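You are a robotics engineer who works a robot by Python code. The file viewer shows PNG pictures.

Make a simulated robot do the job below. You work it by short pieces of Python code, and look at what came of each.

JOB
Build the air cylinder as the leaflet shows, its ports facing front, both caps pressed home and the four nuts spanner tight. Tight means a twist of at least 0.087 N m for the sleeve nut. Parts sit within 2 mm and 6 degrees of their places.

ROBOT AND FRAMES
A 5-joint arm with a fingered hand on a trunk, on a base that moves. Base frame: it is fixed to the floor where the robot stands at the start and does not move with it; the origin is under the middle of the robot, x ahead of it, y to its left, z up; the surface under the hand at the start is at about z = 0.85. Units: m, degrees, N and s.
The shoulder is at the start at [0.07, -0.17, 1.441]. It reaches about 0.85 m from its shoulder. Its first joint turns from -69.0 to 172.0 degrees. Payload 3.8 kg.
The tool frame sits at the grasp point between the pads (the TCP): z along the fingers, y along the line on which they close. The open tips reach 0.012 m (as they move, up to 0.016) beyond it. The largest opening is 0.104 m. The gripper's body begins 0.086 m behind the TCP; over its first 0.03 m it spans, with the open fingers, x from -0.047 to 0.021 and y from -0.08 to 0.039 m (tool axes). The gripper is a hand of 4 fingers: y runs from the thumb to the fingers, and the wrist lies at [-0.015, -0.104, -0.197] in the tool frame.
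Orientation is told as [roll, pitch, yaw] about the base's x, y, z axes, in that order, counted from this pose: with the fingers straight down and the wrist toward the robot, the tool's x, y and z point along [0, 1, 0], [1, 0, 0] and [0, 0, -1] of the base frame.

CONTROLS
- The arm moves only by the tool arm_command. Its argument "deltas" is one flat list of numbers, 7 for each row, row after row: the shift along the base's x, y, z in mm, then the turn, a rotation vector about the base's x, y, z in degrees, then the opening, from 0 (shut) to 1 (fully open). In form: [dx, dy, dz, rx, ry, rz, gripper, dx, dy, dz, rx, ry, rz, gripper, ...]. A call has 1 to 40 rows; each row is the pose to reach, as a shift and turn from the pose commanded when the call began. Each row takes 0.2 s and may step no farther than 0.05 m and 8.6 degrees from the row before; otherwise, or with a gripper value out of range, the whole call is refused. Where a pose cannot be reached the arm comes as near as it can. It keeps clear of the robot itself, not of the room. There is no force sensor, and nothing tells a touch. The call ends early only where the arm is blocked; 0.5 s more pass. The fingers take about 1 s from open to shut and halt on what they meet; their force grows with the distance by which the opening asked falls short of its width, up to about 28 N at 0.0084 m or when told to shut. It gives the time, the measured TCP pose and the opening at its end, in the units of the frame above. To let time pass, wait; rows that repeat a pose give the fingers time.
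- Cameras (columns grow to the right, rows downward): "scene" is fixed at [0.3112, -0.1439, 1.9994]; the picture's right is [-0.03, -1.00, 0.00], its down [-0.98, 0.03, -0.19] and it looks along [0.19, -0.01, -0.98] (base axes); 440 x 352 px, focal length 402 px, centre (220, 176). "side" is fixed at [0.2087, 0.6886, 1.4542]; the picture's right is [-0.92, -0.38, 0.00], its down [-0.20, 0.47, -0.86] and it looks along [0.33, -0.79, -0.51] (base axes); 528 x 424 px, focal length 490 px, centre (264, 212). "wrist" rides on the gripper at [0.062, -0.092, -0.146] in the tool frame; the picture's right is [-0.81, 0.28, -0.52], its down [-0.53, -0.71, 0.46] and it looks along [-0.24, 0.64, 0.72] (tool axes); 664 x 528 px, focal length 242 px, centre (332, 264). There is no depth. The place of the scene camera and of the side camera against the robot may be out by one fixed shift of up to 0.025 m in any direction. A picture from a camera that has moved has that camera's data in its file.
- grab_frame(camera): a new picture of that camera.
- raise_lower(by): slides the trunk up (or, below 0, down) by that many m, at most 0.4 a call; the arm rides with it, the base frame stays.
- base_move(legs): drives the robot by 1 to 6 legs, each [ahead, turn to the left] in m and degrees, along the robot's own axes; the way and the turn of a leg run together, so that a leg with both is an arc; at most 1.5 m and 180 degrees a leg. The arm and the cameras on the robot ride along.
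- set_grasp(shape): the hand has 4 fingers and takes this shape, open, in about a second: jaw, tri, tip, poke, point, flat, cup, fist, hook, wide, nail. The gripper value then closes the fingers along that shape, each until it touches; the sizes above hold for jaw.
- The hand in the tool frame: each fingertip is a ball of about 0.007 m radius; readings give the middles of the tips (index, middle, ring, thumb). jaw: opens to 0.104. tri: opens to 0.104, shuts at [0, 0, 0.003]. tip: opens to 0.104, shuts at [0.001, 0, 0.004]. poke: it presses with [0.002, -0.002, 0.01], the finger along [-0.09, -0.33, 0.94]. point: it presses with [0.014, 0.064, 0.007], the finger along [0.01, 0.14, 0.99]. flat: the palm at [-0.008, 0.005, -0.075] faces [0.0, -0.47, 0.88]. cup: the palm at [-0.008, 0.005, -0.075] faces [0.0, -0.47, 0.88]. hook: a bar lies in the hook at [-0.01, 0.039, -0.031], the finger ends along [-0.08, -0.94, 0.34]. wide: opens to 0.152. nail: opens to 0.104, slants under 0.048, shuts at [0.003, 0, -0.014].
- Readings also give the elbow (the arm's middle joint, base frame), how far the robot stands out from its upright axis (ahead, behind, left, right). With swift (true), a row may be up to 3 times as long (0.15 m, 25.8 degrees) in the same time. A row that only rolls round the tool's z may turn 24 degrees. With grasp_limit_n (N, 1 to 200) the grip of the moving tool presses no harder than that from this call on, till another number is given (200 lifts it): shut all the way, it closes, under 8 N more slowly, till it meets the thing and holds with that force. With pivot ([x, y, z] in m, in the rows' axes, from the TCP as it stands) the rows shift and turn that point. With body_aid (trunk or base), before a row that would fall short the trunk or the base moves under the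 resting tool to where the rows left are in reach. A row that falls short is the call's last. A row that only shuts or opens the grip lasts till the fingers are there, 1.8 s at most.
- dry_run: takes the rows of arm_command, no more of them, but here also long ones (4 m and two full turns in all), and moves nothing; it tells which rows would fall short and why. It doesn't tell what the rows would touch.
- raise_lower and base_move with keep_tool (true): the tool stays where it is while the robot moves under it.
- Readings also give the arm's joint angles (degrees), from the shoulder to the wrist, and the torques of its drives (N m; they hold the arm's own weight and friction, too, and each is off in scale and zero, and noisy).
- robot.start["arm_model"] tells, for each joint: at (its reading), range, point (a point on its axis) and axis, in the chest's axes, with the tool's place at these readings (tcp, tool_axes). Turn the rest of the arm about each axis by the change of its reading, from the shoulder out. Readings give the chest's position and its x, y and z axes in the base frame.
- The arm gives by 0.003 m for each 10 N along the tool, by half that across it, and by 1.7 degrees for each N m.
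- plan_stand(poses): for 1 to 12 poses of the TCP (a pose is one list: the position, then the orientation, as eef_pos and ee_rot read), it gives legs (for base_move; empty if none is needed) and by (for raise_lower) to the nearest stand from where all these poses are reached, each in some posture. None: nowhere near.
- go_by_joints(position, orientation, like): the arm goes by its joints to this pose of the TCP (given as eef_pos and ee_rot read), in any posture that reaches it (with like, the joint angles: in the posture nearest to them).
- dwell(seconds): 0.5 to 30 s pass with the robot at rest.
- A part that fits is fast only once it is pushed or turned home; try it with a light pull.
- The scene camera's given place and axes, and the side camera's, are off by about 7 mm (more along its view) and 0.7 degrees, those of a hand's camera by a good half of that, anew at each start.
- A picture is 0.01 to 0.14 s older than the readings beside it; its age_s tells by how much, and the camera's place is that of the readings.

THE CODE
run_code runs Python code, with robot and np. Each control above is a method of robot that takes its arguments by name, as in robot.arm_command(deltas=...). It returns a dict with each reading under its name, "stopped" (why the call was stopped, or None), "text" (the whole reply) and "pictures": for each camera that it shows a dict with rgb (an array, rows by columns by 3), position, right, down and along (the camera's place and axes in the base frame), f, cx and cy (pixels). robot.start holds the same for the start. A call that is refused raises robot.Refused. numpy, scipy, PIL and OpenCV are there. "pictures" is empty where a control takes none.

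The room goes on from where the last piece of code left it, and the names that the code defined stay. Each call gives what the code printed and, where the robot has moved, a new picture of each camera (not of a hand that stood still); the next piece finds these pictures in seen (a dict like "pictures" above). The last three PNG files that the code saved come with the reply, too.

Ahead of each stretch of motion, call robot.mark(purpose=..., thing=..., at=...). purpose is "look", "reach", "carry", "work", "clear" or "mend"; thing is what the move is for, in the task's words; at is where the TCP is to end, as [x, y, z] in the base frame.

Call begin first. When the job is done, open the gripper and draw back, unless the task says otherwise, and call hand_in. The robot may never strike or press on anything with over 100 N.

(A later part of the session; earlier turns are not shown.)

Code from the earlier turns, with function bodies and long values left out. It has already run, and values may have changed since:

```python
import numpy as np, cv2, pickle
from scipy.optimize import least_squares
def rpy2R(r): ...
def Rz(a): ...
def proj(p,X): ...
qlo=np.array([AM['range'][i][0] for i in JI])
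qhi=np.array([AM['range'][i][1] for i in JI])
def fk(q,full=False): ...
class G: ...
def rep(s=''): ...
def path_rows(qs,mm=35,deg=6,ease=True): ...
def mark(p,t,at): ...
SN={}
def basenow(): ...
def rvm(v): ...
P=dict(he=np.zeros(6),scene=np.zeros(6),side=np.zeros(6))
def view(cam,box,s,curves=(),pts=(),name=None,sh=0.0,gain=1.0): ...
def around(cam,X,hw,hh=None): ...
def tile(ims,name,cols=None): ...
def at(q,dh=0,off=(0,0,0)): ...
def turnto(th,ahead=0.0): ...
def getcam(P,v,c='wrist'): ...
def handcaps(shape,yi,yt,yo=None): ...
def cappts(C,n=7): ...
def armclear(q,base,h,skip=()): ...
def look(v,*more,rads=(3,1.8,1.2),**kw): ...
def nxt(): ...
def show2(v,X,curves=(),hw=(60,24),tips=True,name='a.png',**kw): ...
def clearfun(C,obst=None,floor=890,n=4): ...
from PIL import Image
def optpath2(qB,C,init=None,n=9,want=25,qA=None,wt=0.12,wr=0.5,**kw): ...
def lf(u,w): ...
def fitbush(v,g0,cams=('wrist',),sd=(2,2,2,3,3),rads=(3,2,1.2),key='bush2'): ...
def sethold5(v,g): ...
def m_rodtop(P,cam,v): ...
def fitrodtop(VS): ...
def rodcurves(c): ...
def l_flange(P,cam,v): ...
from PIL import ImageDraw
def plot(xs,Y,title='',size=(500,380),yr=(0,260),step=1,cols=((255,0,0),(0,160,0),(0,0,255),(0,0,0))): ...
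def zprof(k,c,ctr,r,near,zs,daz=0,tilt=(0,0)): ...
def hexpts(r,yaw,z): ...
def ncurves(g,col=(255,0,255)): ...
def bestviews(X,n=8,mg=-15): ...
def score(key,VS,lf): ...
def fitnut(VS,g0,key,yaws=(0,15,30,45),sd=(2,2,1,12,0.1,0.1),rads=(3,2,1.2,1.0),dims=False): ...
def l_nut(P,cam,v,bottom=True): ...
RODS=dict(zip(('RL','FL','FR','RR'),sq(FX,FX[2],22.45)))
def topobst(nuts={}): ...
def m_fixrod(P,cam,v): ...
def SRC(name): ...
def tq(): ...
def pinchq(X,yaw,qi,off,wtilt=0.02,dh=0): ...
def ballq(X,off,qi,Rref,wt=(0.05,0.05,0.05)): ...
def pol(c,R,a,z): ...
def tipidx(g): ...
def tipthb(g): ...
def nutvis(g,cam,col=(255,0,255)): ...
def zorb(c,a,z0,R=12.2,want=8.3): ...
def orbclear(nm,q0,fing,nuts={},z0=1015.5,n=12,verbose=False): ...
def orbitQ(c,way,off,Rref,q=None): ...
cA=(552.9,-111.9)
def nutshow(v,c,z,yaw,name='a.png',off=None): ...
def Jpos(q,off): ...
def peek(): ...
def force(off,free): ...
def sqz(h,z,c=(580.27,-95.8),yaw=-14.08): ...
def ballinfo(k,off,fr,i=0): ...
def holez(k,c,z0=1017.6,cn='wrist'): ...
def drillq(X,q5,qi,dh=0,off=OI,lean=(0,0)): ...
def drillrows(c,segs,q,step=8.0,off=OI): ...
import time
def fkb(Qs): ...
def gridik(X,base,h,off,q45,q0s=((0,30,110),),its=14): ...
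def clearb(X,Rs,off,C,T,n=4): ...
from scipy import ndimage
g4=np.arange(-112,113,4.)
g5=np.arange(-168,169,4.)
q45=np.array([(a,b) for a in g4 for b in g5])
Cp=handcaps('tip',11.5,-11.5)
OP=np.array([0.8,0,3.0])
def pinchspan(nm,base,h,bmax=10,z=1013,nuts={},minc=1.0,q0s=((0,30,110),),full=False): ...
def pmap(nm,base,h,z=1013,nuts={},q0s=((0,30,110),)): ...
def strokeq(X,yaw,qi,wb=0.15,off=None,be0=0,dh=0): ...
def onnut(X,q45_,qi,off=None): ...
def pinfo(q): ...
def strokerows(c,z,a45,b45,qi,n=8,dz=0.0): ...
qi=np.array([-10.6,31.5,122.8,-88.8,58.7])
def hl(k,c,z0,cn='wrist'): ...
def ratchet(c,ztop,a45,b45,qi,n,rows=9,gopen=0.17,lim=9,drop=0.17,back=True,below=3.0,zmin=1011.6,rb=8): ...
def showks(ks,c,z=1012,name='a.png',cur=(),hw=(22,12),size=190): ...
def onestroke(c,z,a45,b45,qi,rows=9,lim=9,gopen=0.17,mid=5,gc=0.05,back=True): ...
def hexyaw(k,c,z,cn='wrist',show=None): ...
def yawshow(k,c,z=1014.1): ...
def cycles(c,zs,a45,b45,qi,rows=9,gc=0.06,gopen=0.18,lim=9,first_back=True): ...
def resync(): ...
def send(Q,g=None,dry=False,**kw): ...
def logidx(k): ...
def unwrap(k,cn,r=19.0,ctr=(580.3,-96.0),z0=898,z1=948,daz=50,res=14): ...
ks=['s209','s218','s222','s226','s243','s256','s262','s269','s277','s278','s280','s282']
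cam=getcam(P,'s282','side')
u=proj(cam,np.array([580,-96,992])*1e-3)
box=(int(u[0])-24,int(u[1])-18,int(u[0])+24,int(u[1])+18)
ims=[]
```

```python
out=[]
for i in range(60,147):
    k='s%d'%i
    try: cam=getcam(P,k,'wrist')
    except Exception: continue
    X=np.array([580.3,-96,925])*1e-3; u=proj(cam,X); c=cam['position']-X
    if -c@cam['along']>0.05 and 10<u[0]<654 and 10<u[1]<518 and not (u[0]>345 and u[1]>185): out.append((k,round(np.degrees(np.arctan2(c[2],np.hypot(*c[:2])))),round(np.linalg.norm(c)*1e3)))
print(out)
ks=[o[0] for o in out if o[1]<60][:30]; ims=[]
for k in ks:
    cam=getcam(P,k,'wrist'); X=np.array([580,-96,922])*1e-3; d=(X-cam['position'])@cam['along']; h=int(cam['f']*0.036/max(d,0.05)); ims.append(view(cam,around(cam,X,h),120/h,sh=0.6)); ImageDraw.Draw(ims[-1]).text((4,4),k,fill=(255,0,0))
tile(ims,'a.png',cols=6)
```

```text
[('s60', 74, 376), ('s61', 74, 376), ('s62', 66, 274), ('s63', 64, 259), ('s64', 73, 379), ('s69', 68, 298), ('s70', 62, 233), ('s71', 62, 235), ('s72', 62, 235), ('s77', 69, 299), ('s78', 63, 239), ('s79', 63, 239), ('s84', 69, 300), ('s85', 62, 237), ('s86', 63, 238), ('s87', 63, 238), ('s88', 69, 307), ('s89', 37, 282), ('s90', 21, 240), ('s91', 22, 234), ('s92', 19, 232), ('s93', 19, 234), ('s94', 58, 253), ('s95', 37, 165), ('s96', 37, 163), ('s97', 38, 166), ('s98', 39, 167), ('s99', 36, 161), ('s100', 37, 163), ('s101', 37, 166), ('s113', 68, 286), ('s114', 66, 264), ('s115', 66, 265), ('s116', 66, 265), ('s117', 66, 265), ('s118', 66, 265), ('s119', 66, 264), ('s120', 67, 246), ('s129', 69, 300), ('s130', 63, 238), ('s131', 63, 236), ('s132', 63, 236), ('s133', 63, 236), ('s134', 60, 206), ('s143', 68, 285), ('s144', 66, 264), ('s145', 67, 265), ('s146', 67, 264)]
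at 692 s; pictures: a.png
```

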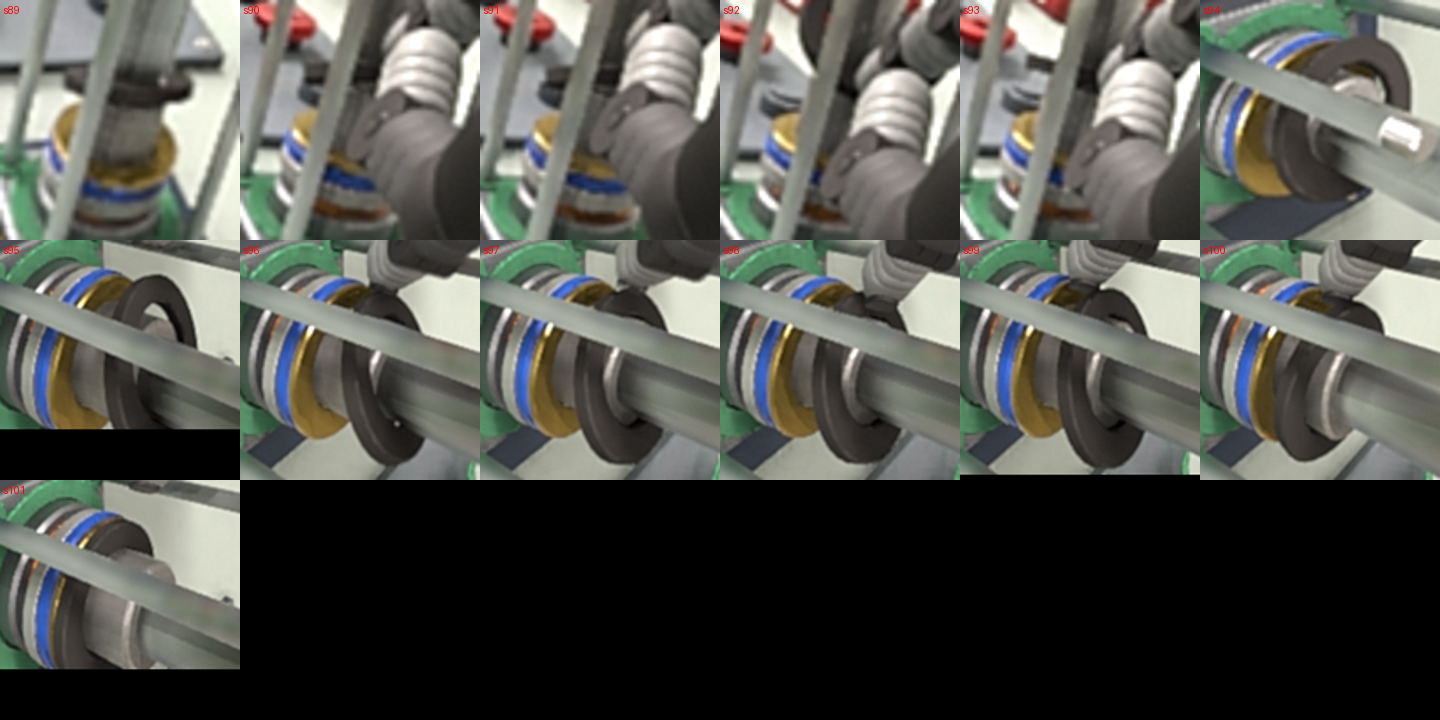

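```python
ims=[unwrap('s101','wrist',r=19),unwrap('s101','wrist',r=11.8),unwrap('s101','wrist',r=7.85),unwrap('s100','wrist',r=11.8),unwrap('s102','side',r=11.8),unwrap('s102','side',r=19),unwrap('s147','side',r=11.8),unwrap('s147','side',r=7.85),unwrap('s102','side',r=7.85),unwrap('s167','wrist')]
tile(ims,'a.png',cols=10)
cam=getcam(P,'s101','wrist'); X=np.array([580,-96,925])*1e-3; c0=(580.3,-96.0)
cur=[circ0(c0,11.8,z,48)*1e-3 for z in (932,)]+[(circ0(c0,11.8,935,48)*1e-3,(0,255,255))]
tile([view(cam,around(cam,X,55),6.5,sh=0.6),view(cam,around(cam,X,55),6.5,sh=0.6,curves=cur)],'b.png')
```

```text
at 692 s; pictures: a.png, b.png
```

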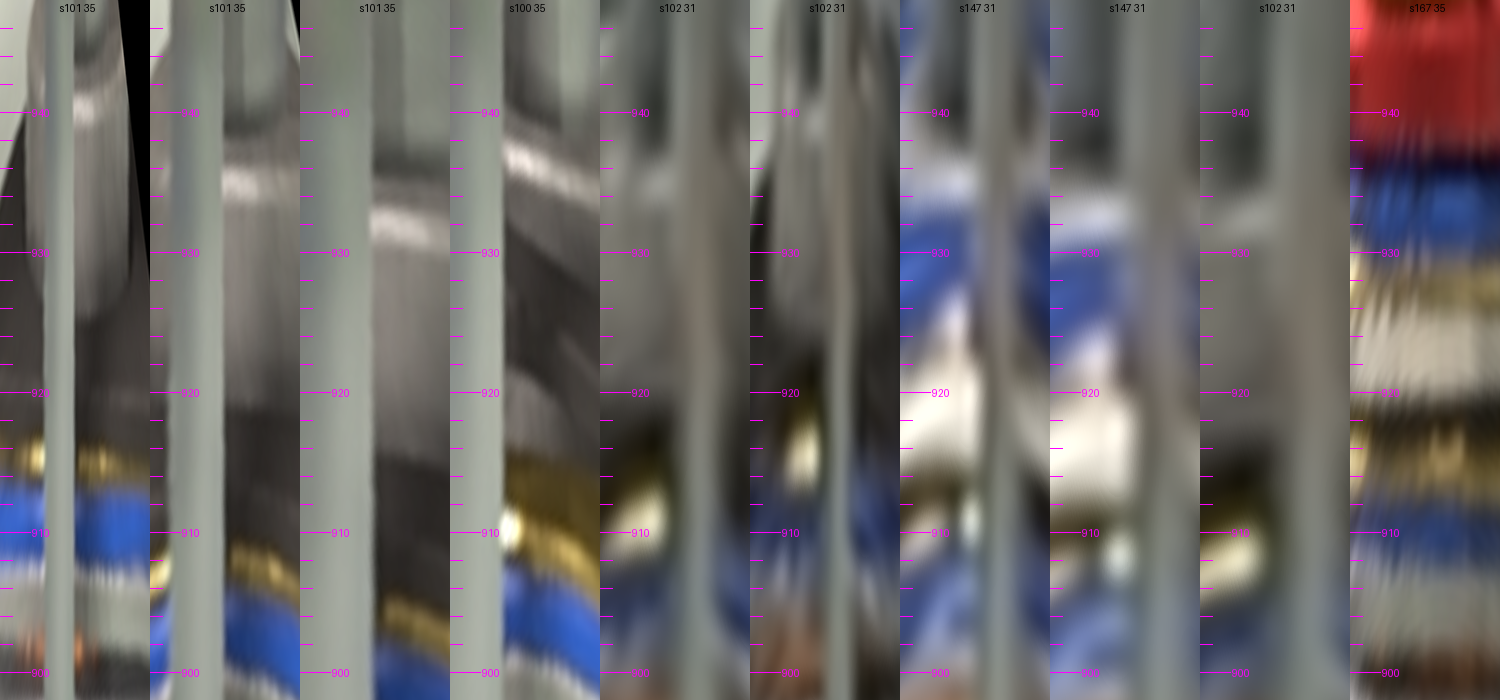

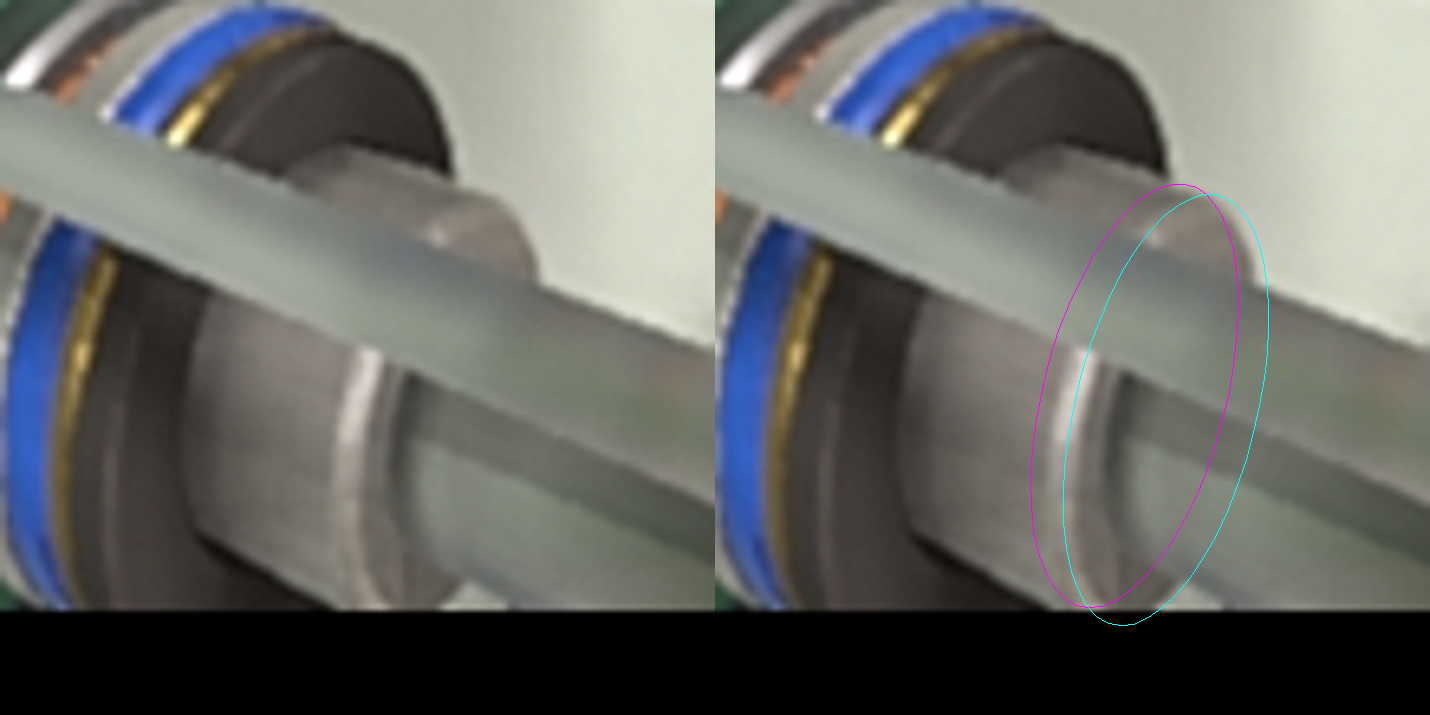

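```python
G.dp=np.array([0.6,-1.3,2.4])*1e-3; G.dR=rvm(np.array([-0.15,0.1,0.1]))
a3=(-98,78); Sd=strokerows(cA,1011.4,a3,(-111.5,113),qi,n=6); print(pinfo(Sd[0]),pinfo(Sd[-1]))
mark('work','nut (front right)',at(Sd[-1]))
qm=onnut(np.r_[553,-110,1013.5],(-101,85),G.q); send([qm,Sd[0]],0.2); t_0=tq()
send([G.q]+Sd[1:],[0.06]*7,grasp_limit_n=9); print(G.w,np.array(G.r['fingertips'])[[0,3]]*1e3,tq()-t_0); kb=peek(); send([G.q],[0.2]); k2=peek(); yawshow(k2,cA,1013.4); showks([kb,k2],cA,name='b.png')
```

```text
[-36.0018  -5.0359   6.2911] [-73.4366 -13.3511  13.3375]
0.008 [[ 1.3  8.9  4.4]
 [-0.7 -9.7  2.4]] [ 4.2  -2.18  0.24  0.46  0.03  1.34  0.  ]
n 172 med|r| 0.08
s283 [-0.45  0.12  0.72 -0.3   0.03  0.03] +- [0.17 0.17 0.24 0.04 0.06 0.03]
n 175 med|r| 0.09
s284 [ 0.11 -0.36 -0.55 -0.02 -0.04 -0.05] +- [0.14 0.16 0.24 0.04 0.05 0.03]
s284 hex (np.float64(14.0), np.float64(-0.3), np.float64(0.3), 341)
at 698 s; pictures: scene, wrist, side, a.png, b.png
```

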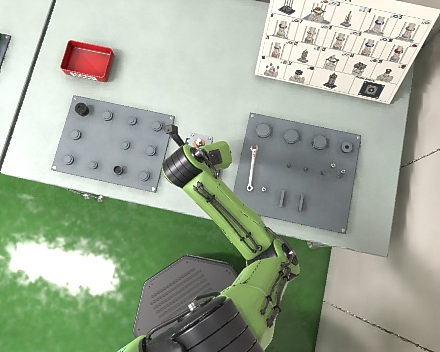

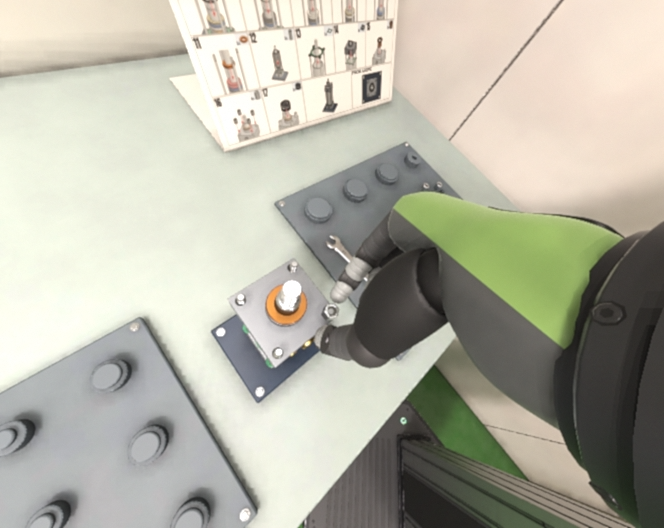

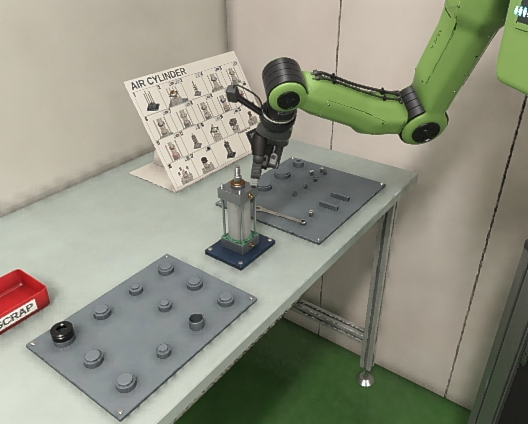

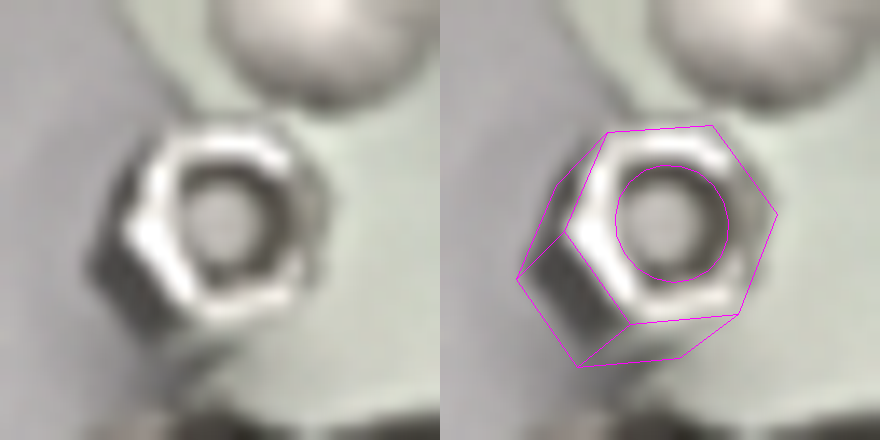

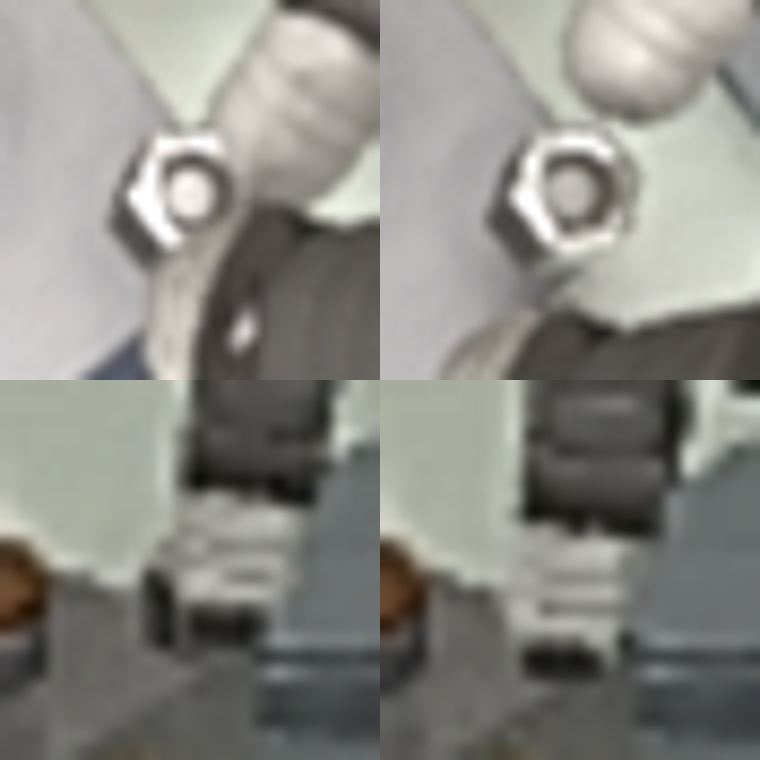

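```python
src='''
NUTS={'FR':1013.4}
def obstd(W,r,nuts,skip=None):
    """clearance of spheres W (..,3), r to cap (box), boss, bush, piston rod, tie rods and nuts"""
    T=[(580.3,-95.8,7.9,1025.5),(580.3,-95.8,5.9,1046.5),(580.4,-95.6,14.2,1014.0)]+[(*RODS[k],5.8 if k in nuts else 2.9,nuts.get(k,1009.7)) for k in RODS if k!=skip]; T=np.array(T)
    d=np.hypot(np.maximum(np.linalg.norm(W[...,None,:2]-T[:,:2],axis=-1)-T[:,2],0),np.maximum(W[...,2:3]-T[:,3],0)).min(-1)
    L=np.abs((W-[580.3,-95.7,0])@Rz(-14.1))[...,:2]; b=np.hypot(np.linalg.norm(np.maximum(L-29.3,0),axis=-1),np.maximum(W[...,2]-1002.6,0))
    return np.minimum(d,b)-r
def handclear(X,Rs,off,C,nuts,skip=None,n=4):
    Xp,r=cappts(C,n); W=np.array(X)[...,None,:]+np.einsum('nij,kj->nki',Rs,Xp-off); return obstd(W,r,nuts,skip)
def pspan(nm,base,h,bmax=15,z=1013,nuts=None,minc=0.8,q0s=((0,30,110),),C=None):
    nuts=NUTS if nuts is None else nuts; X=np.r_[RODS[nm],z]; res=[]; C=Cp if C is None else C
    for Qs,ok,Rs in gridik(X,base,h,OP,q45,q0s):
        be=np.degrees(np.arcsin(Rs[:,2,1])); ya=np.degrees(np.arctan2(Rs[:,1,1],Rs[:,0,1])); ok=ok&(abs(be)<=bmax)&(Rs[:,2,2]<-0.5)
        cl=np.full(len(ok),-9.)
        if ok.any(): cl[ok]=handclear(X,Rs[ok],OP,C,nuts,nm).min(1)
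        ok&=cl>minc; L,n=ndimage.label(ok.reshape(len(g4),len(g5)),np.ones((3,3))); L=L.ravel()
        for i in range(1,n+1):
            m=np.where(L==i)[0]; mu=np.degrees(np.angle(np.exp(1j*np.radians(ya[m])).mean())); y=(ya[m]-mu+180)%360-180+mu
            res.append((round(y.max()-y.min()),round(y.max()),round(y.min()),Qs[m[y.argmax()]].round(),Qs[m[y.argmin()]].round()))
    return sorted(res,key=lambda r:-r[0])
'''
open('lib60.py','w').write(src); exec(src)
b=basenow(); print(b); t0=time.time()
for nm in ('RR','FL','RL'):
  for th in (0,15,31.5,50,70,90):
    row=[]
    for h in (1.30,1.36,1.42,1.485):
        r=pspan(nm,np.r_[b[:2],th],h); row.append('%.2f:%s'%(h,'/'.join(str(x[:3]).replace(' ','') for x in r[:2] if x[0]>20)))
    print(nm,th,*row)
print(time.time()-t0)
```

```text
[ 0.0318 -0.0274 31.5463]
RR 0 1.30:(93,59,-34) 1.36:(93,60,-34) 1.42:(92,58,-33) 1.49:(91,58,-34)
RR 15 1.30:(86,53,-33) 1.36:(87,53,-34) 1.42:(88,54,-34) 1.49:(89,54,-35)
RR 31.5 1.30:(74,51,-23) 1.36:(79,53,-25)/(24,-8,-32) 1.42:(87,54,-33) 1.49:(89,55,-34)
RR 50 1.30: 1.36:(21,19,-2) 1.42:(52,40,-12)/(33,66,33) 1.49:(93,59,-34)
RR 70 1.30: 1.36: 1.42: 1.49:
RR 90 1.30: 1.36: 1.42:(33,98,65) 1.49:
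FL 0 1.30:(46,80,35) 1.36:(48,80,32) 1.42:(45,76,31) 1.49:(46,73,27)
FL 15 1.30:(49,74,25) 1.36:(48,73,25) 1.42:(47,73,25) 1.49:(44,72,28)
FL 31.5 1.30:(55,64,9)/(25,89,64) 1.36:(79,88,10) 1.42:(77,89,12) 1.49:(64,82,18)
FL 50 1.30: 1.36:(75,60,-15) 1.42:(90,69,-21) 1.49:(106,90,-16)
FL 70 1.30: 1.36: 1.42:(39,39,0) 1.49:(62,40,-22)
FL 90 1.30: 1.36: 1.42: 1.49:
RL 0 1.30: 1.36: 1.42: 1.49:
RL 15 1.30:(35,-5,-40) 1.36:(34,-5,-39) 1.42:(33,-4,-36) 1.49:(27,-4,-31)
RL 31.5 1.30: 1.36:(34,-5,-39) 1.42:(40,-2,-42) 1.49:(39,-3,-42)
RL 50 1.30: 1.36: 1.42:(32,-1,-33) 1.49:(51,0,-51)
RL 70 1.30: 1.36: 1.42: 1.49:(21,139,118)
RL 90 1.30: 1.36:(23,93,70) 1.42:(38,99,61) 1.49:
27.36098051071167
at 698 s; pictures: none, as the robot has not moved
```

```python
src='''
def uprights(X,base,hs,off=None,tilt=0.0):
    """(h, yaw, q) with the pinch line level and this tilt"""
    off=OP if off is None else off; cR=Rz(base[2]); out=[]
    g4_=np.arange(-112,113,16.); g5_=np.arange(-168,169,16.); qq=np.array([(a,b) for a in g4_ for b in g5_])
    for h in hs:
        Qs,ok,Rs=gridik(X,base,h,off,qq)[0]; m=np.where(ok&(Rs[:,2,2]<-0.93))[0]; got=[]
        for i in m[np.argsort(Rs[m,2,2])][:8]:
            def f(q):
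                p,R=fk(q); R=G.dR@cR@R; return np.r_[(cR@p+[base[0],base[1],h]+G.dp)*1e3+R@off-X,np.degrees(np.arcsin(R[2,1])),np.degrees(np.arctan2(R[2,0],-R[2,2]))-tilt]
            s=least_squares(f,Qs[i],bounds=(qlo+1.9,qhi-1.9),max_nfev=25)
            if s.cost<0.05 and not any(np.abs(s.x-g).max()<2 for g in got):
                got.append(s.x); R=cR@fk(s.x)[1]; out.append((h,np.degrees(np.arctan2(R[1,1],R[0,1])),s.x))
    return out
'''
open('lib61.py','w').write(src); exec(src)
for th in (31.5,50):
    bb=np.r_[b[:2],th]; print('theta',th)
    for nm in ('RR','FL','RL'):
        print(nm,[(h,round(y),q.round().astype(int).tolist(),round(handclear(np.r_[RODS[nm],1014.5],rpy2R([0,0,y])[None],OP,Cp,NUTS,nm).min(),1)) for h,y,q in uprights(np.r_[RODS[nm],1020],bb,(1.42,1.485))])
    for nm in 'BCD':
        g=P['nut'+nm]; print(nm,round(g[3]),[(h,round(y)) for h,y,q in uprights(np.r_[g[:2],867],bb,(1.20,1.24,1.28,1.32,1.36,1.40,1.44,1.485))])
```

```text
theta 31.5
RR [(1.42, -26, [-1, 33, 117, -98, 64], np.float64(1.8)), (1.485, -16, [-6, 31, 109, -80, 58], np.float64(3.8))]
FL [(1.42, -7, [-3, 26, 124, -92, 47], np.float64(-4.9)), (1.485, -1, [-8, 24, 114, -76, 42], np.float64(-4.8))]
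RL [(1.42, -13, [3, 27, 115, -93, 50], np.float64(2.2)), (1.485, -7, [-2, 25, 107, -77, 46], np.float64(1.2))]
B 25 [(1.32, -22), (1.36, -28), (1.4, -76), (1.4, 30), (1.44, -93), (1.44, 9), (1.485, -105), (1.485, 4)]
C 8 [(1.36, 31), (1.4, -18)]
D 43 [(1.36, 31), (1.4, -29)]
theta 50
RR [(1.485, 1, [-64, 92, 113, -50, 134], np.float64(4.4))]
FL [(1.485, 25, [-52, 77, 116, -42, 97], np.float64(-6.0))]
RL [(1.485, 28, [-53, 83, 108, -31, 101], np.float64(-6.1))]
B 25 [(1.4, -41), (1.44, -48), (1.44, 66), (1.485, -58), (1.485, 48)]
C 8 [(1.24, 79), (1.4, 30), (1.44, -41), (1.44, 15), (1.485, -38), (1.485, -5)]
D 43 [(1.24, 69), (1.44, -45), (1.44, 9), (1.485, -42)]
at 698 s; pictures: none, as the robot has not moved
```

```python
for th,dx in ((31.5,0),(40,0),(45,0),(50,0),(45,-0.05),(55,-0.05),(60,-0.1)):
    bb=np.r_[b[:2]+dx*np.array([np.cos(np.radians(th)),np.sin(np.radians(th))]),th]
    for nm in ('RR','FL','RL'):
        for h in (1.44,1.485):
            r=pspan(nm,bb,h,bmax=18)
            if r: print(th,dx,nm,h,r[0][:3],r[0][3].astype(int).tolist(),r[0][4].astype(int).tolist(),[x[:3] for x in r[1:2] if x[0]>30])
```

```text
31.5 0 RR 1.44 (88, 54, -34) [-19, 37, 119, -52, -8] [-30, 51, 112, -36, 132] []
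31.5 0 RR 1.485 (89, 55, -34) [-15, 30, 111, -52, -20] [4, 27, 101, -96, 64] []
31.5 0 FL 1.44 (72, 87, 15) [-30, 36, 111, -4, -28] [0, 22, 117, -92, 16] []
31.5 0 FL 1.485 (64, 82, 18) [-27, 26, 106, -8, -40] [-1, 20, 110, -84, 12] []
31.5 0 RL 1.44 (37, -4, -41) [12, 23, 103, -100, 28] [9, 24, 105, -104, 72] []
31.5 0 RL 1.485 (39, -3, -42) [10, 21, 96, -92, 28] [-3, 26, 106, -80, 88] []
40 0 RR 1.44 (100, 67, -34) [-53, 95, 113, -24, 60] [-40, 66, 119, -56, 140] [(67, 75, 8)]
40 0 RR 1.485 (96, 63, -33) [-40, 64, 96, 4, 44] [-30, 50, 112, -60, 116] []
40 0 FL 1.44 (93, 96, 3) [-37, 52, 122, -32, -32] [-4, 31, 118, -100, 36] []
40 0 FL 1.485 (86, 95, 10) [-34, 40, 113, -24, -44] [-8, 29, 112, -88, 32] []
40 0 RL 1.44 (43, 0, -43) [7, 31, 104, -104, 28] [7, 32, 104, -112, 76] []
40 0 RL 1.485 (58, 1, -57) [5, 29, 97, -96, 28] [11, 28, 90, -112, 84] []
45 0 RR 1.44 (89, 58, -32) [-51, 84, 120, -48, 52] [-49, 76, 121, -64, 148] [(51, 70, 19)]
45 0 RR 1.485 (103, 68, -35) [-52, 82, 102, -8, 56] [-47, 67, 110, -44, 152] []
45 0 FL 1.44 (103, 95, -7) [-47, 72, 124, -36, 0] [-5, 35, 116, -108, 48] []
45 0 FL 1.485 (97, 94, -3) [-39, 50, 116, -32, -24] [-9, 34, 111, -96, 48] []
45 0 RL 1.44 (86, 146, 60) [-61, 105, 90, 32, 0] [-58, 103, 94, 12, 96] [(39, -1, -40)]
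45 0 RL 1.485 (52, -2, -54) [3, 33, 96, -100, 32] [5, 32, 93, -112, 88] []
50 0 RR 1.44 (75, 47, -27) [-49, 77, 122, -64, 52] [-60, 86, 122, -72, 156] []
50 0 RR 1.485 (93, 59, -34) [-53, 78, 112, -40, 52] [-60, 80, 112, -48, 168] []
50 0 FL 1.44 (96, 79, -17) [-56, 89, 126, -48, 40] [-10, 40, 116, -112, 64] []
50 0 FL 1.485 (111, 95, -16) [-48, 66, 117, -32, 0] [-6, 35, 105, -108, 56] []
50 0 RL 1.44 (40, 3, -37) [-1, 39, 104, -108, 28] [-6, 42, 109, -112, 84] []
50 0 RL 1.485 (53, 2, -51) [-3, 37, 98, -100, 32] [-1, 37, 96, -112, 92] []
45 -0.05 RR 1.44 (95, 61, -33) [-49, 89, 109, -24, 64] [-40, 68, 114, -52, 148] [(69, 76, 7)]
45 -0.05 RR 1.485 (94, 61, -33) [-38, 65, 94, 0, 48] [-29, 52, 107, -56, 124] []
45 -0.05 FL 1.44 (100, 97, -3) [-34, 54, 118, -32, -28] [3, 32, 108, -104, 40] []
45 -0.05 FL 1.485 (90, 95, 5) [-30, 42, 110, -28, -40] [-1, 30, 104, -92, 36] []
45 -0.05 RL 1.44 (45, -1, -46) [12, 32, 94, -104, 28] [12, 33, 95, -112, 80] []
45 -0.05 RL 1.485 (59, -3, -62) [10, 30, 88, -96, 32] [18, 29, 77, -112, 88] []
55 -0.05 RR 1.44 (65, 53, -12) [-54, 85, 118, -60, 60] [-24, 54, 114, -96, 84] []
55 -0.05 RR 1.485 (95, 61, -34) [-55, 82, 108, -36, 60] [-50, 70, 110, -56, 156] []
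55 -0.05 FL 1.44 (105, 82, -23) [-51, 83, 122, -48, 32] [-8, 41, 112, -112, 76] []
55 -0.05 FL 1.485 (118, 95, -23) [-46, 66, 113, -32, 4] [1, 35, 94, -112, 60] []
55 -0.05 RL 1.44 (38, 2, -36) [3, 40, 96, -108, 28] [-2, 42, 102, -112, 84] []
55 -0.05 RL 1.485 (53, 2, -51) [2, 38, 90, -100, 32] [4, 37, 87, -112, 92] []
60 -0.1 RR 1.44 (64, 54, -10) [-51, 82, 115, -60, 60] [-22, 54, 110, -96, 84] []
60 -0.1 RR 1.485 (95, 62, -33) [-53, 80, 105, -36, 60] [-46, 66, 108, -60, 152] []
60 -0.1 FL 1.44 (107, 84, -22) [-48, 79, 119, -48, 28] [-4, 42, 106, -112, 76] []
60 -0.1 FL 1.485 (116, 93, -24) [-42, 63, 111, -36, 4] [6, 36, 86, -112, 60] []
60 -0.1 RL 1.44 (65, 127, 62) [-56, 93, 77, 40, 28] [-55, 91, 77, 28, 100] [(37, -1, -38)]
60 -0.1 RL 1.485 (55, 1, -55) [7, 38, 81, -100, 32] [9, 38, 79, -112, 96] []
at 698 s; pictures: none, as the robot has not moved
```

```python
bb=np.r_[b[:2],40]
for nm in ('RR','FL','RL'):
  for ti in (-24,-16,-8,0,8):
    print(nm,ti,[(h,round(y),q.round().astype(int).tolist(),float(round(handclear(np.r_[RODS[nm],1014.5],(Rz(40)@fk(q)[1])[None],OP,Cp,NUTS,nm).min(),1))) for h,y,q in uprights(np.r_[RODS[nm],1017],bb,(1.485,),tilt=ti)])
for nm in 'BCD':
  g=P['nut'+nm]
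  for ti in (-16,0):
    print(nm,ti,[(h,round(y)) for h,y,q in uprights(np.r_[g[:2],867],bb,(1.32,1.34,1.36,1.38,1.40,1.42,1.44,1.485),tilt=ti)])
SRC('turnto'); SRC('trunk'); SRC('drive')
```

```text
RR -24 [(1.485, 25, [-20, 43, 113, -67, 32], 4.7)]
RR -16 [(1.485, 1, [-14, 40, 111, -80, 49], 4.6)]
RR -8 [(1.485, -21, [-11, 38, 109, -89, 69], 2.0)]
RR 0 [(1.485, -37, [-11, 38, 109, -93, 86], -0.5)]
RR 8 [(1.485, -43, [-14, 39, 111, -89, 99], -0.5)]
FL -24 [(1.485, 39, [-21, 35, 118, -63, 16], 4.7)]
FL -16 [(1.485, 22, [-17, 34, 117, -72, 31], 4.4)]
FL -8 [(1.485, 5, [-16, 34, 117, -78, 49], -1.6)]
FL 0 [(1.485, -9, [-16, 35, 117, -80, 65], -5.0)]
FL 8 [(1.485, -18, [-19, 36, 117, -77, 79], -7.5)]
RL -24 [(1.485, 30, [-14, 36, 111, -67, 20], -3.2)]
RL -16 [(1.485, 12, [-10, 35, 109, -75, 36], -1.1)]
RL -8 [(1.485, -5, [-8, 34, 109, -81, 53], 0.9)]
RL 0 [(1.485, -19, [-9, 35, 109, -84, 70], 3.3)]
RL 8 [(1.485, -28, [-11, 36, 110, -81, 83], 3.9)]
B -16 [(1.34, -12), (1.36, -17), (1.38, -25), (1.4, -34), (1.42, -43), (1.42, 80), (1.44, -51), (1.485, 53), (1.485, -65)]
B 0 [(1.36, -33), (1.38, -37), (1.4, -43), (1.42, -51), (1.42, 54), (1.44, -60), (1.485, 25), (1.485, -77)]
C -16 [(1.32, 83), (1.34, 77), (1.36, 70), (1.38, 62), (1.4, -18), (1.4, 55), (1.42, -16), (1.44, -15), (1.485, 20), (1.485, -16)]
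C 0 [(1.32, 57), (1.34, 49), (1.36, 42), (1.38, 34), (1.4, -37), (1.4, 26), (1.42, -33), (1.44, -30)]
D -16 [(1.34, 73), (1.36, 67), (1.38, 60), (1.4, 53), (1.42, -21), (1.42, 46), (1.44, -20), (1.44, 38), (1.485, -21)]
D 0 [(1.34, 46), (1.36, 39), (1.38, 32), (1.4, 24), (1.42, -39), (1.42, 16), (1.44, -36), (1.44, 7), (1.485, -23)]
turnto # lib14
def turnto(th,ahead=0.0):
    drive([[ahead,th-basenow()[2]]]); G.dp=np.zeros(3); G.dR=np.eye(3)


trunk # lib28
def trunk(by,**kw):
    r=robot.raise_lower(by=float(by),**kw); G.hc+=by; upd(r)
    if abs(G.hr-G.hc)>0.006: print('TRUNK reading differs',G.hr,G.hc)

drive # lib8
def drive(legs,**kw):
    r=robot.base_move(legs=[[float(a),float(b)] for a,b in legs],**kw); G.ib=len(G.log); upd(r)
at 698 s; pictures: none, as the robot has not moved
```

```python
def topdown(k,cn,c,z,hw=60,s=7,curves=()):
    cam=getcam(P,k,cn); g_=np.arange(-hw,hw,1/s); X=np.stack([np.broadcast_to(c[0]-g_[:,None],(len(g_),)*2),np.broadcast_to(c[1]-g_[None,:],(len(g_),)*2),np.full((len(g_),)*2,z)],-1)
    u=(proj(cam,X.reshape(-1,3)*1e-3)-0.5).reshape(len(g_),len(g_),2).astype(np.float32); im=Image.fromarray(cv2.remap(cam['rgb'],u[...,0],u[...,1],cv2.INTER_CUBIC)); d=ImageDraw.Draw(im)
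    for x in range(int(c[0]-hw)//10*10+10,int(c[0]+hw)+1,10): yy=(c[0]+hw-x)*s; d.line([(0,yy),(8,yy)],fill=(255,0,255)); d.text((10,yy-5),str(x),fill=(255,0,255))
    for y in range(int(c[1]-hw)//10*10+10,int(c[1]+hw)+1,10): xx=(c[1]+hw-y)*s; d.line([(xx,0),(xx,8)],fill=(255,0,255)); d.text((xx-12,10),str(y),fill=(255,0,255))
    for cu in curves:
        cu,col=cu if isinstance(cu,tuple) else (cu,(255,0,255)); d.line([((c[1]+hw-p_[1])*s,(c[0]+hw-p_[0])*s) for p_ in np.array(cu)],fill=col)
    return im
tile([topdown(k,'wrist',(525,-480),866,s=6) for k in ('s168','s194')],'a.png')
for nm,h,ti in (('D',1.485,-18),('D',1.44,-18),('C',1.43,2),('B',1.40,-14)):
    g=P['nut'+nm]; print(nm,[(h,round(y),q.round().astype(int).tolist(),armclear(q,bb,h)) for h,y,q in uprights(np.r_[g[:2],867],bb,(h,),tilt=ti)])
```

```text
D [(1.485, -21, [-36, 49, 55, -24, 83], (102, 'wrist', 'table'))]
D [(1.44, -19, [-50, 57, 68, -28, 96], (102, 'wrist', 'table')), (1.44, 42, [-41, 53, 35, 38, 39], (84, 'fore', 'wall'))]
C [(1.43, -35, [-53, 60, 69, -20, 124], (104, 'wrist', 'table')), (1.43, 9, [-45, 57, 45, 25, 82], (104, 'wrist', 'table'))]
B [(1.4, -33, [-40, 46, 111, -81, 96], (74, 'cam', 'tubeF'))]
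at 698 s; pictures: a.png
```

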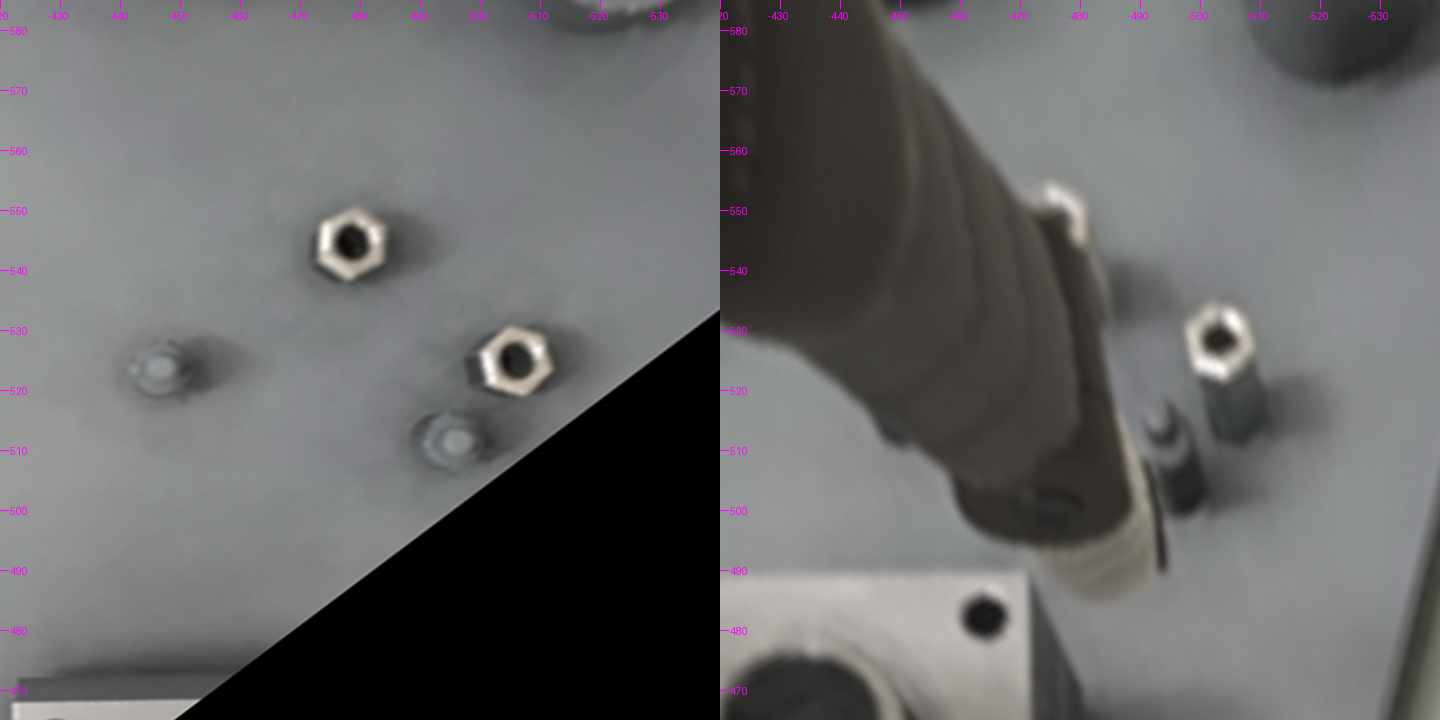

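```python
gC=P['nutC'].copy(); gC[3]=28
sol=[s for s in uprights(np.r_[gC[:2],867],bb,(1.44,),tilt=2) if s[1]<0]; print(sol)
qpick=sol[0][2]
def prepose(X,base,h,qi,tilt,off=None):
    off=OP if off is None else off; cR=Rz(base[2])
    def f(q):
        p,R=fk(q); R=G.dR@cR@R; return np.r_[(cR@p+[base[0],base[1],h]+G.dp)*1e3+R@off-X,np.degrees(np.arcsin(R[2,1])),np.degrees(np.arctan2(R[2,0],-R[2,2]))-tilt]
    s=least_squares(f,np.clip(qi,qlo+2,qhi-2),bounds=(qlo+1.9,qhi-1.9)); R=cR@fk(s.x)[1]; return s.x,s.cost,np.degrees(np.arctan2(R[1,1],R[0,1]))
for z in (867,880,895,905): print(z,prepose(np.r_[gC[:2],z],bb,1.44,qpick,2))
qpre=prepose(np.r_[gC[:2],900],bb,1.44,qpick,2)[0]
print('hand before the turn',at(qpre)*1e3,armclear(qpre,basenow(),1.44),armclear(qpre,bb,1.44))
q1=onnut(np.r_[cA[0]-1,cA[1]-2,1030],G.q[3:],G.q)
C2=handcaps('tip',22,-22); OBS=[tuple(o) for o in topobst(NUTS)]+[(580.3,-95.8,42,1002.5)]
W=optpath2(qpre,C2,want=25,n=8,qA=q1,floor=885,obst=OBS); Qr=path_rows([q1]+W); cf=clearfun(C2,OBS,floor=880)
print(len(Qr),[round(cf(q).min()) for q in Qr],min(armclear(q,basenow(),1.44)[0] for q in Qr)); print(np.array([at(q)*1e3 for q in Qr]).round()[::2].tolist())
```

```text
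[(1.44, np.float64(-33.04492650097055), array([-50.0875,  57.9149,  65.5902, -17.5654, 119.1535]))]
867 (array([-50.0875,  57.9149,  65.5902, -17.5654, 119.1535]), np.float64(8.723499585450468e-30), np.float64(-33.04492650097055))
880 (array([-54.2528,  61.0351,  69.5735, -20.5549, 125.5673]), np.float64(8.089116590557039e-27), np.float64(-35.17545868953741))
895 (array([-59.4968,  65.1902,  73.7719, -23.5683, 133.7138]), np.float64(1.1798606760941947e-22), np.float64(-37.62178802338499))
905 (array([-63.4557,  68.4546,  76.4014, -25.4197, 139.9713]), np.float64(1.2930591037567242e-26), np.float64(-39.408172518410616))
hand before the turn [ 470.8336 -548.4382  902.9703] (113, 'wrist', 'wall') (137, 'wrist', 'table')
16 [8, 17, 33, 58, 86, 110, 97, 84, 72, 61, 52, 43, 34, 27, 17, 12] 89
[[552.0, -112.0, 1026.0], [532.0, -166.0, 1029.0], [515.0, -230.0, 1012.0], [510.0, -294.0, 989.0], [511.0, -358.0, 966.0], [513.0, -423.0, 946.0], [502.0, -488.0, 927.0], [481.0, -541.0, 908.0]]
at 698 s; pictures: none, as the robot has not moved
```

```python
mark('reach','nut (rear left)',np.r_[gC[:2],903]*1e-3)
send(Qr,[0.2]*2+list(np.linspace(0.2,0.3,len(Qr)-2)),grasp_limit_n=200); turnto(40.0); rep(); print(basenow())
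v=look(nxt(),rads=(8,5,3,1.8,1.2)); print(at(G.q,0,OP*1e-3)*1e3,pinfo(G.q))
g=fitnut([(v,'wrist')],gC,'nutC',yaws=(0,),sd=(2,2,0.3,8,0.1,0.1)); print(hexyaw(v,g[:2],870.4))
show2(v,g,ncurves(g),hw=(45,20))
```

```text
t704.0 p [ 0.5414 -0.4769  0.9044] rpy [  2.1   0.1 -38.3] w0.0314 h1.4400 base [ 0.0333 -0.0248 40.3   ] | meas-model mm [-0.2  0.7  3.8] deg [-0.   0.1  0.1]
[ 0.0311 -0.0284 40.0513]
n 40 med|r| 0.06
s285 [ 0.31 -0.3   0.53  0.01 -0.01 -0.01] +- [0.37 0.42 0.38 0.08 0.09 0.08]
corr mm [-0.04 -0.35  3.59] deg [-0.06  0.08  0.13]
[ 542.0872 -477.213   901.1885] [-38.3108  -0.0354   2.0811]
nutC [ 543.14 -478.75  870.39   24.86    0.     -0.03] score 0.51 +- [0.13 0.21 0.3  3.23 0.1  0.1 ]
(np.float64(26.0), np.float64(-0.3), np.float64(-0.0), 354)
at 704 s; pictures: scene, wrist, side, a.png
```

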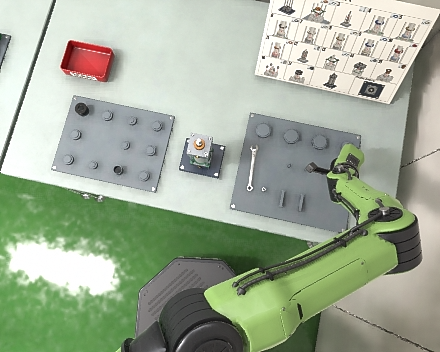

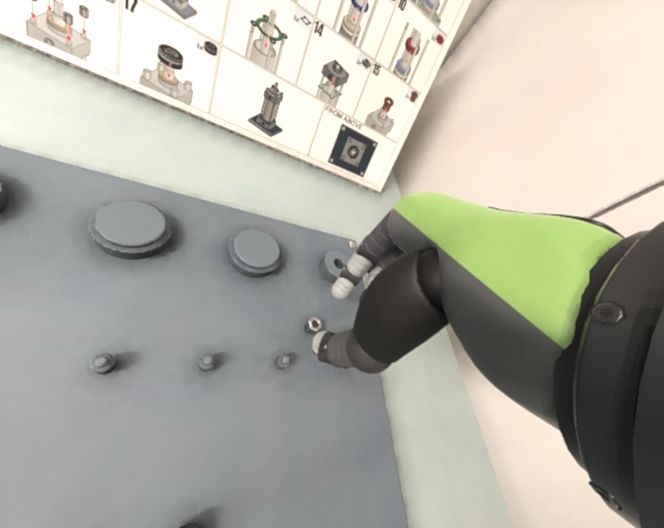

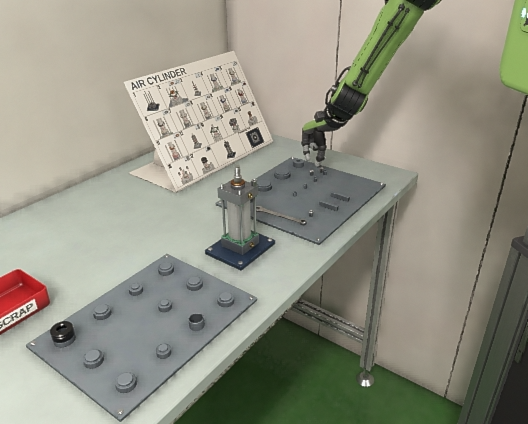

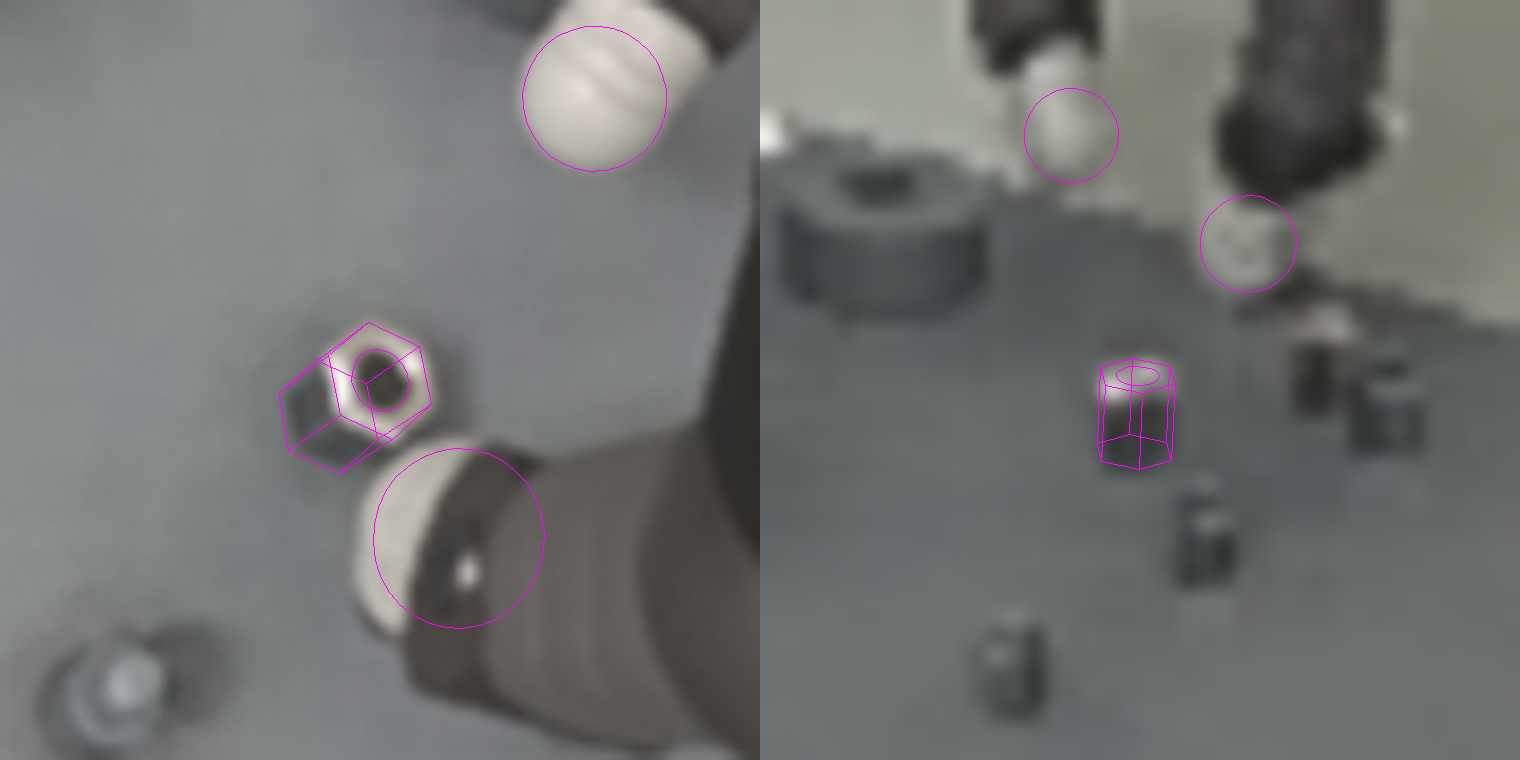

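```python
def descend(c,zs,tilt,q=None):
    q=G.q if q is None else q; Q=[]
    for z in zs: q,cst,y=prepose(np.r_[c,z],basenow(),G.h,q,tilt); Q.append(q); assert cst<0.05,cst
    return Q
cN=np.array([543.0,-478.7])
Qd=descend(cN,(896,887,878,871,867.2),2); print(pinfo(Qd[-1]))
mark('reach','nut (rear left)',at(Qd[-1])); send(Qd,[0.29,0.27,0.25,0.24,0.24]); v=look(nxt()); print(at(G.q,0,OP*1e-3)*1e3,tq())
g=fitnut([(v,'wrist')],np.r_[cN,870.4,25,0,0],'nutC',yaws=(0,),sd=(2,2,0.3,5,0.1,0.1)); show2(v,g,ncurves(g),hw=(45,20))
cam=getcam(P,'s285','wrist'); tile([view(cam,(120,20,230,130),6,sh=0.7),view(cam,(365,0,475,110),6,sh=0.7)],'b.png')
```

```text
[-32.2072   0.       2.    ]
n 36 med|r| 0.04
s286 [-0.72 -1.17  0.8  -0.04  0.09  0.06] +- [0.4  0.44 0.34 0.08 0.09 0.08]
corr mm [-0.41 -1.6   4.26] deg [-0.05  0.19  0.21]
[ 543.2888 -478.8329  867.8742] [-3.97  8.72  1.24 -1.36  0.05 -0.03 -0.04]
nutC [ 542.94 -478.75  870.38   28.51   -0.02    0.  ] score 0.52 +- [0.14 0.23 0.3  2.73 0.1  0.1 ]
at 705 s; pictures: scene, wrist, side, a.png, b.png
```

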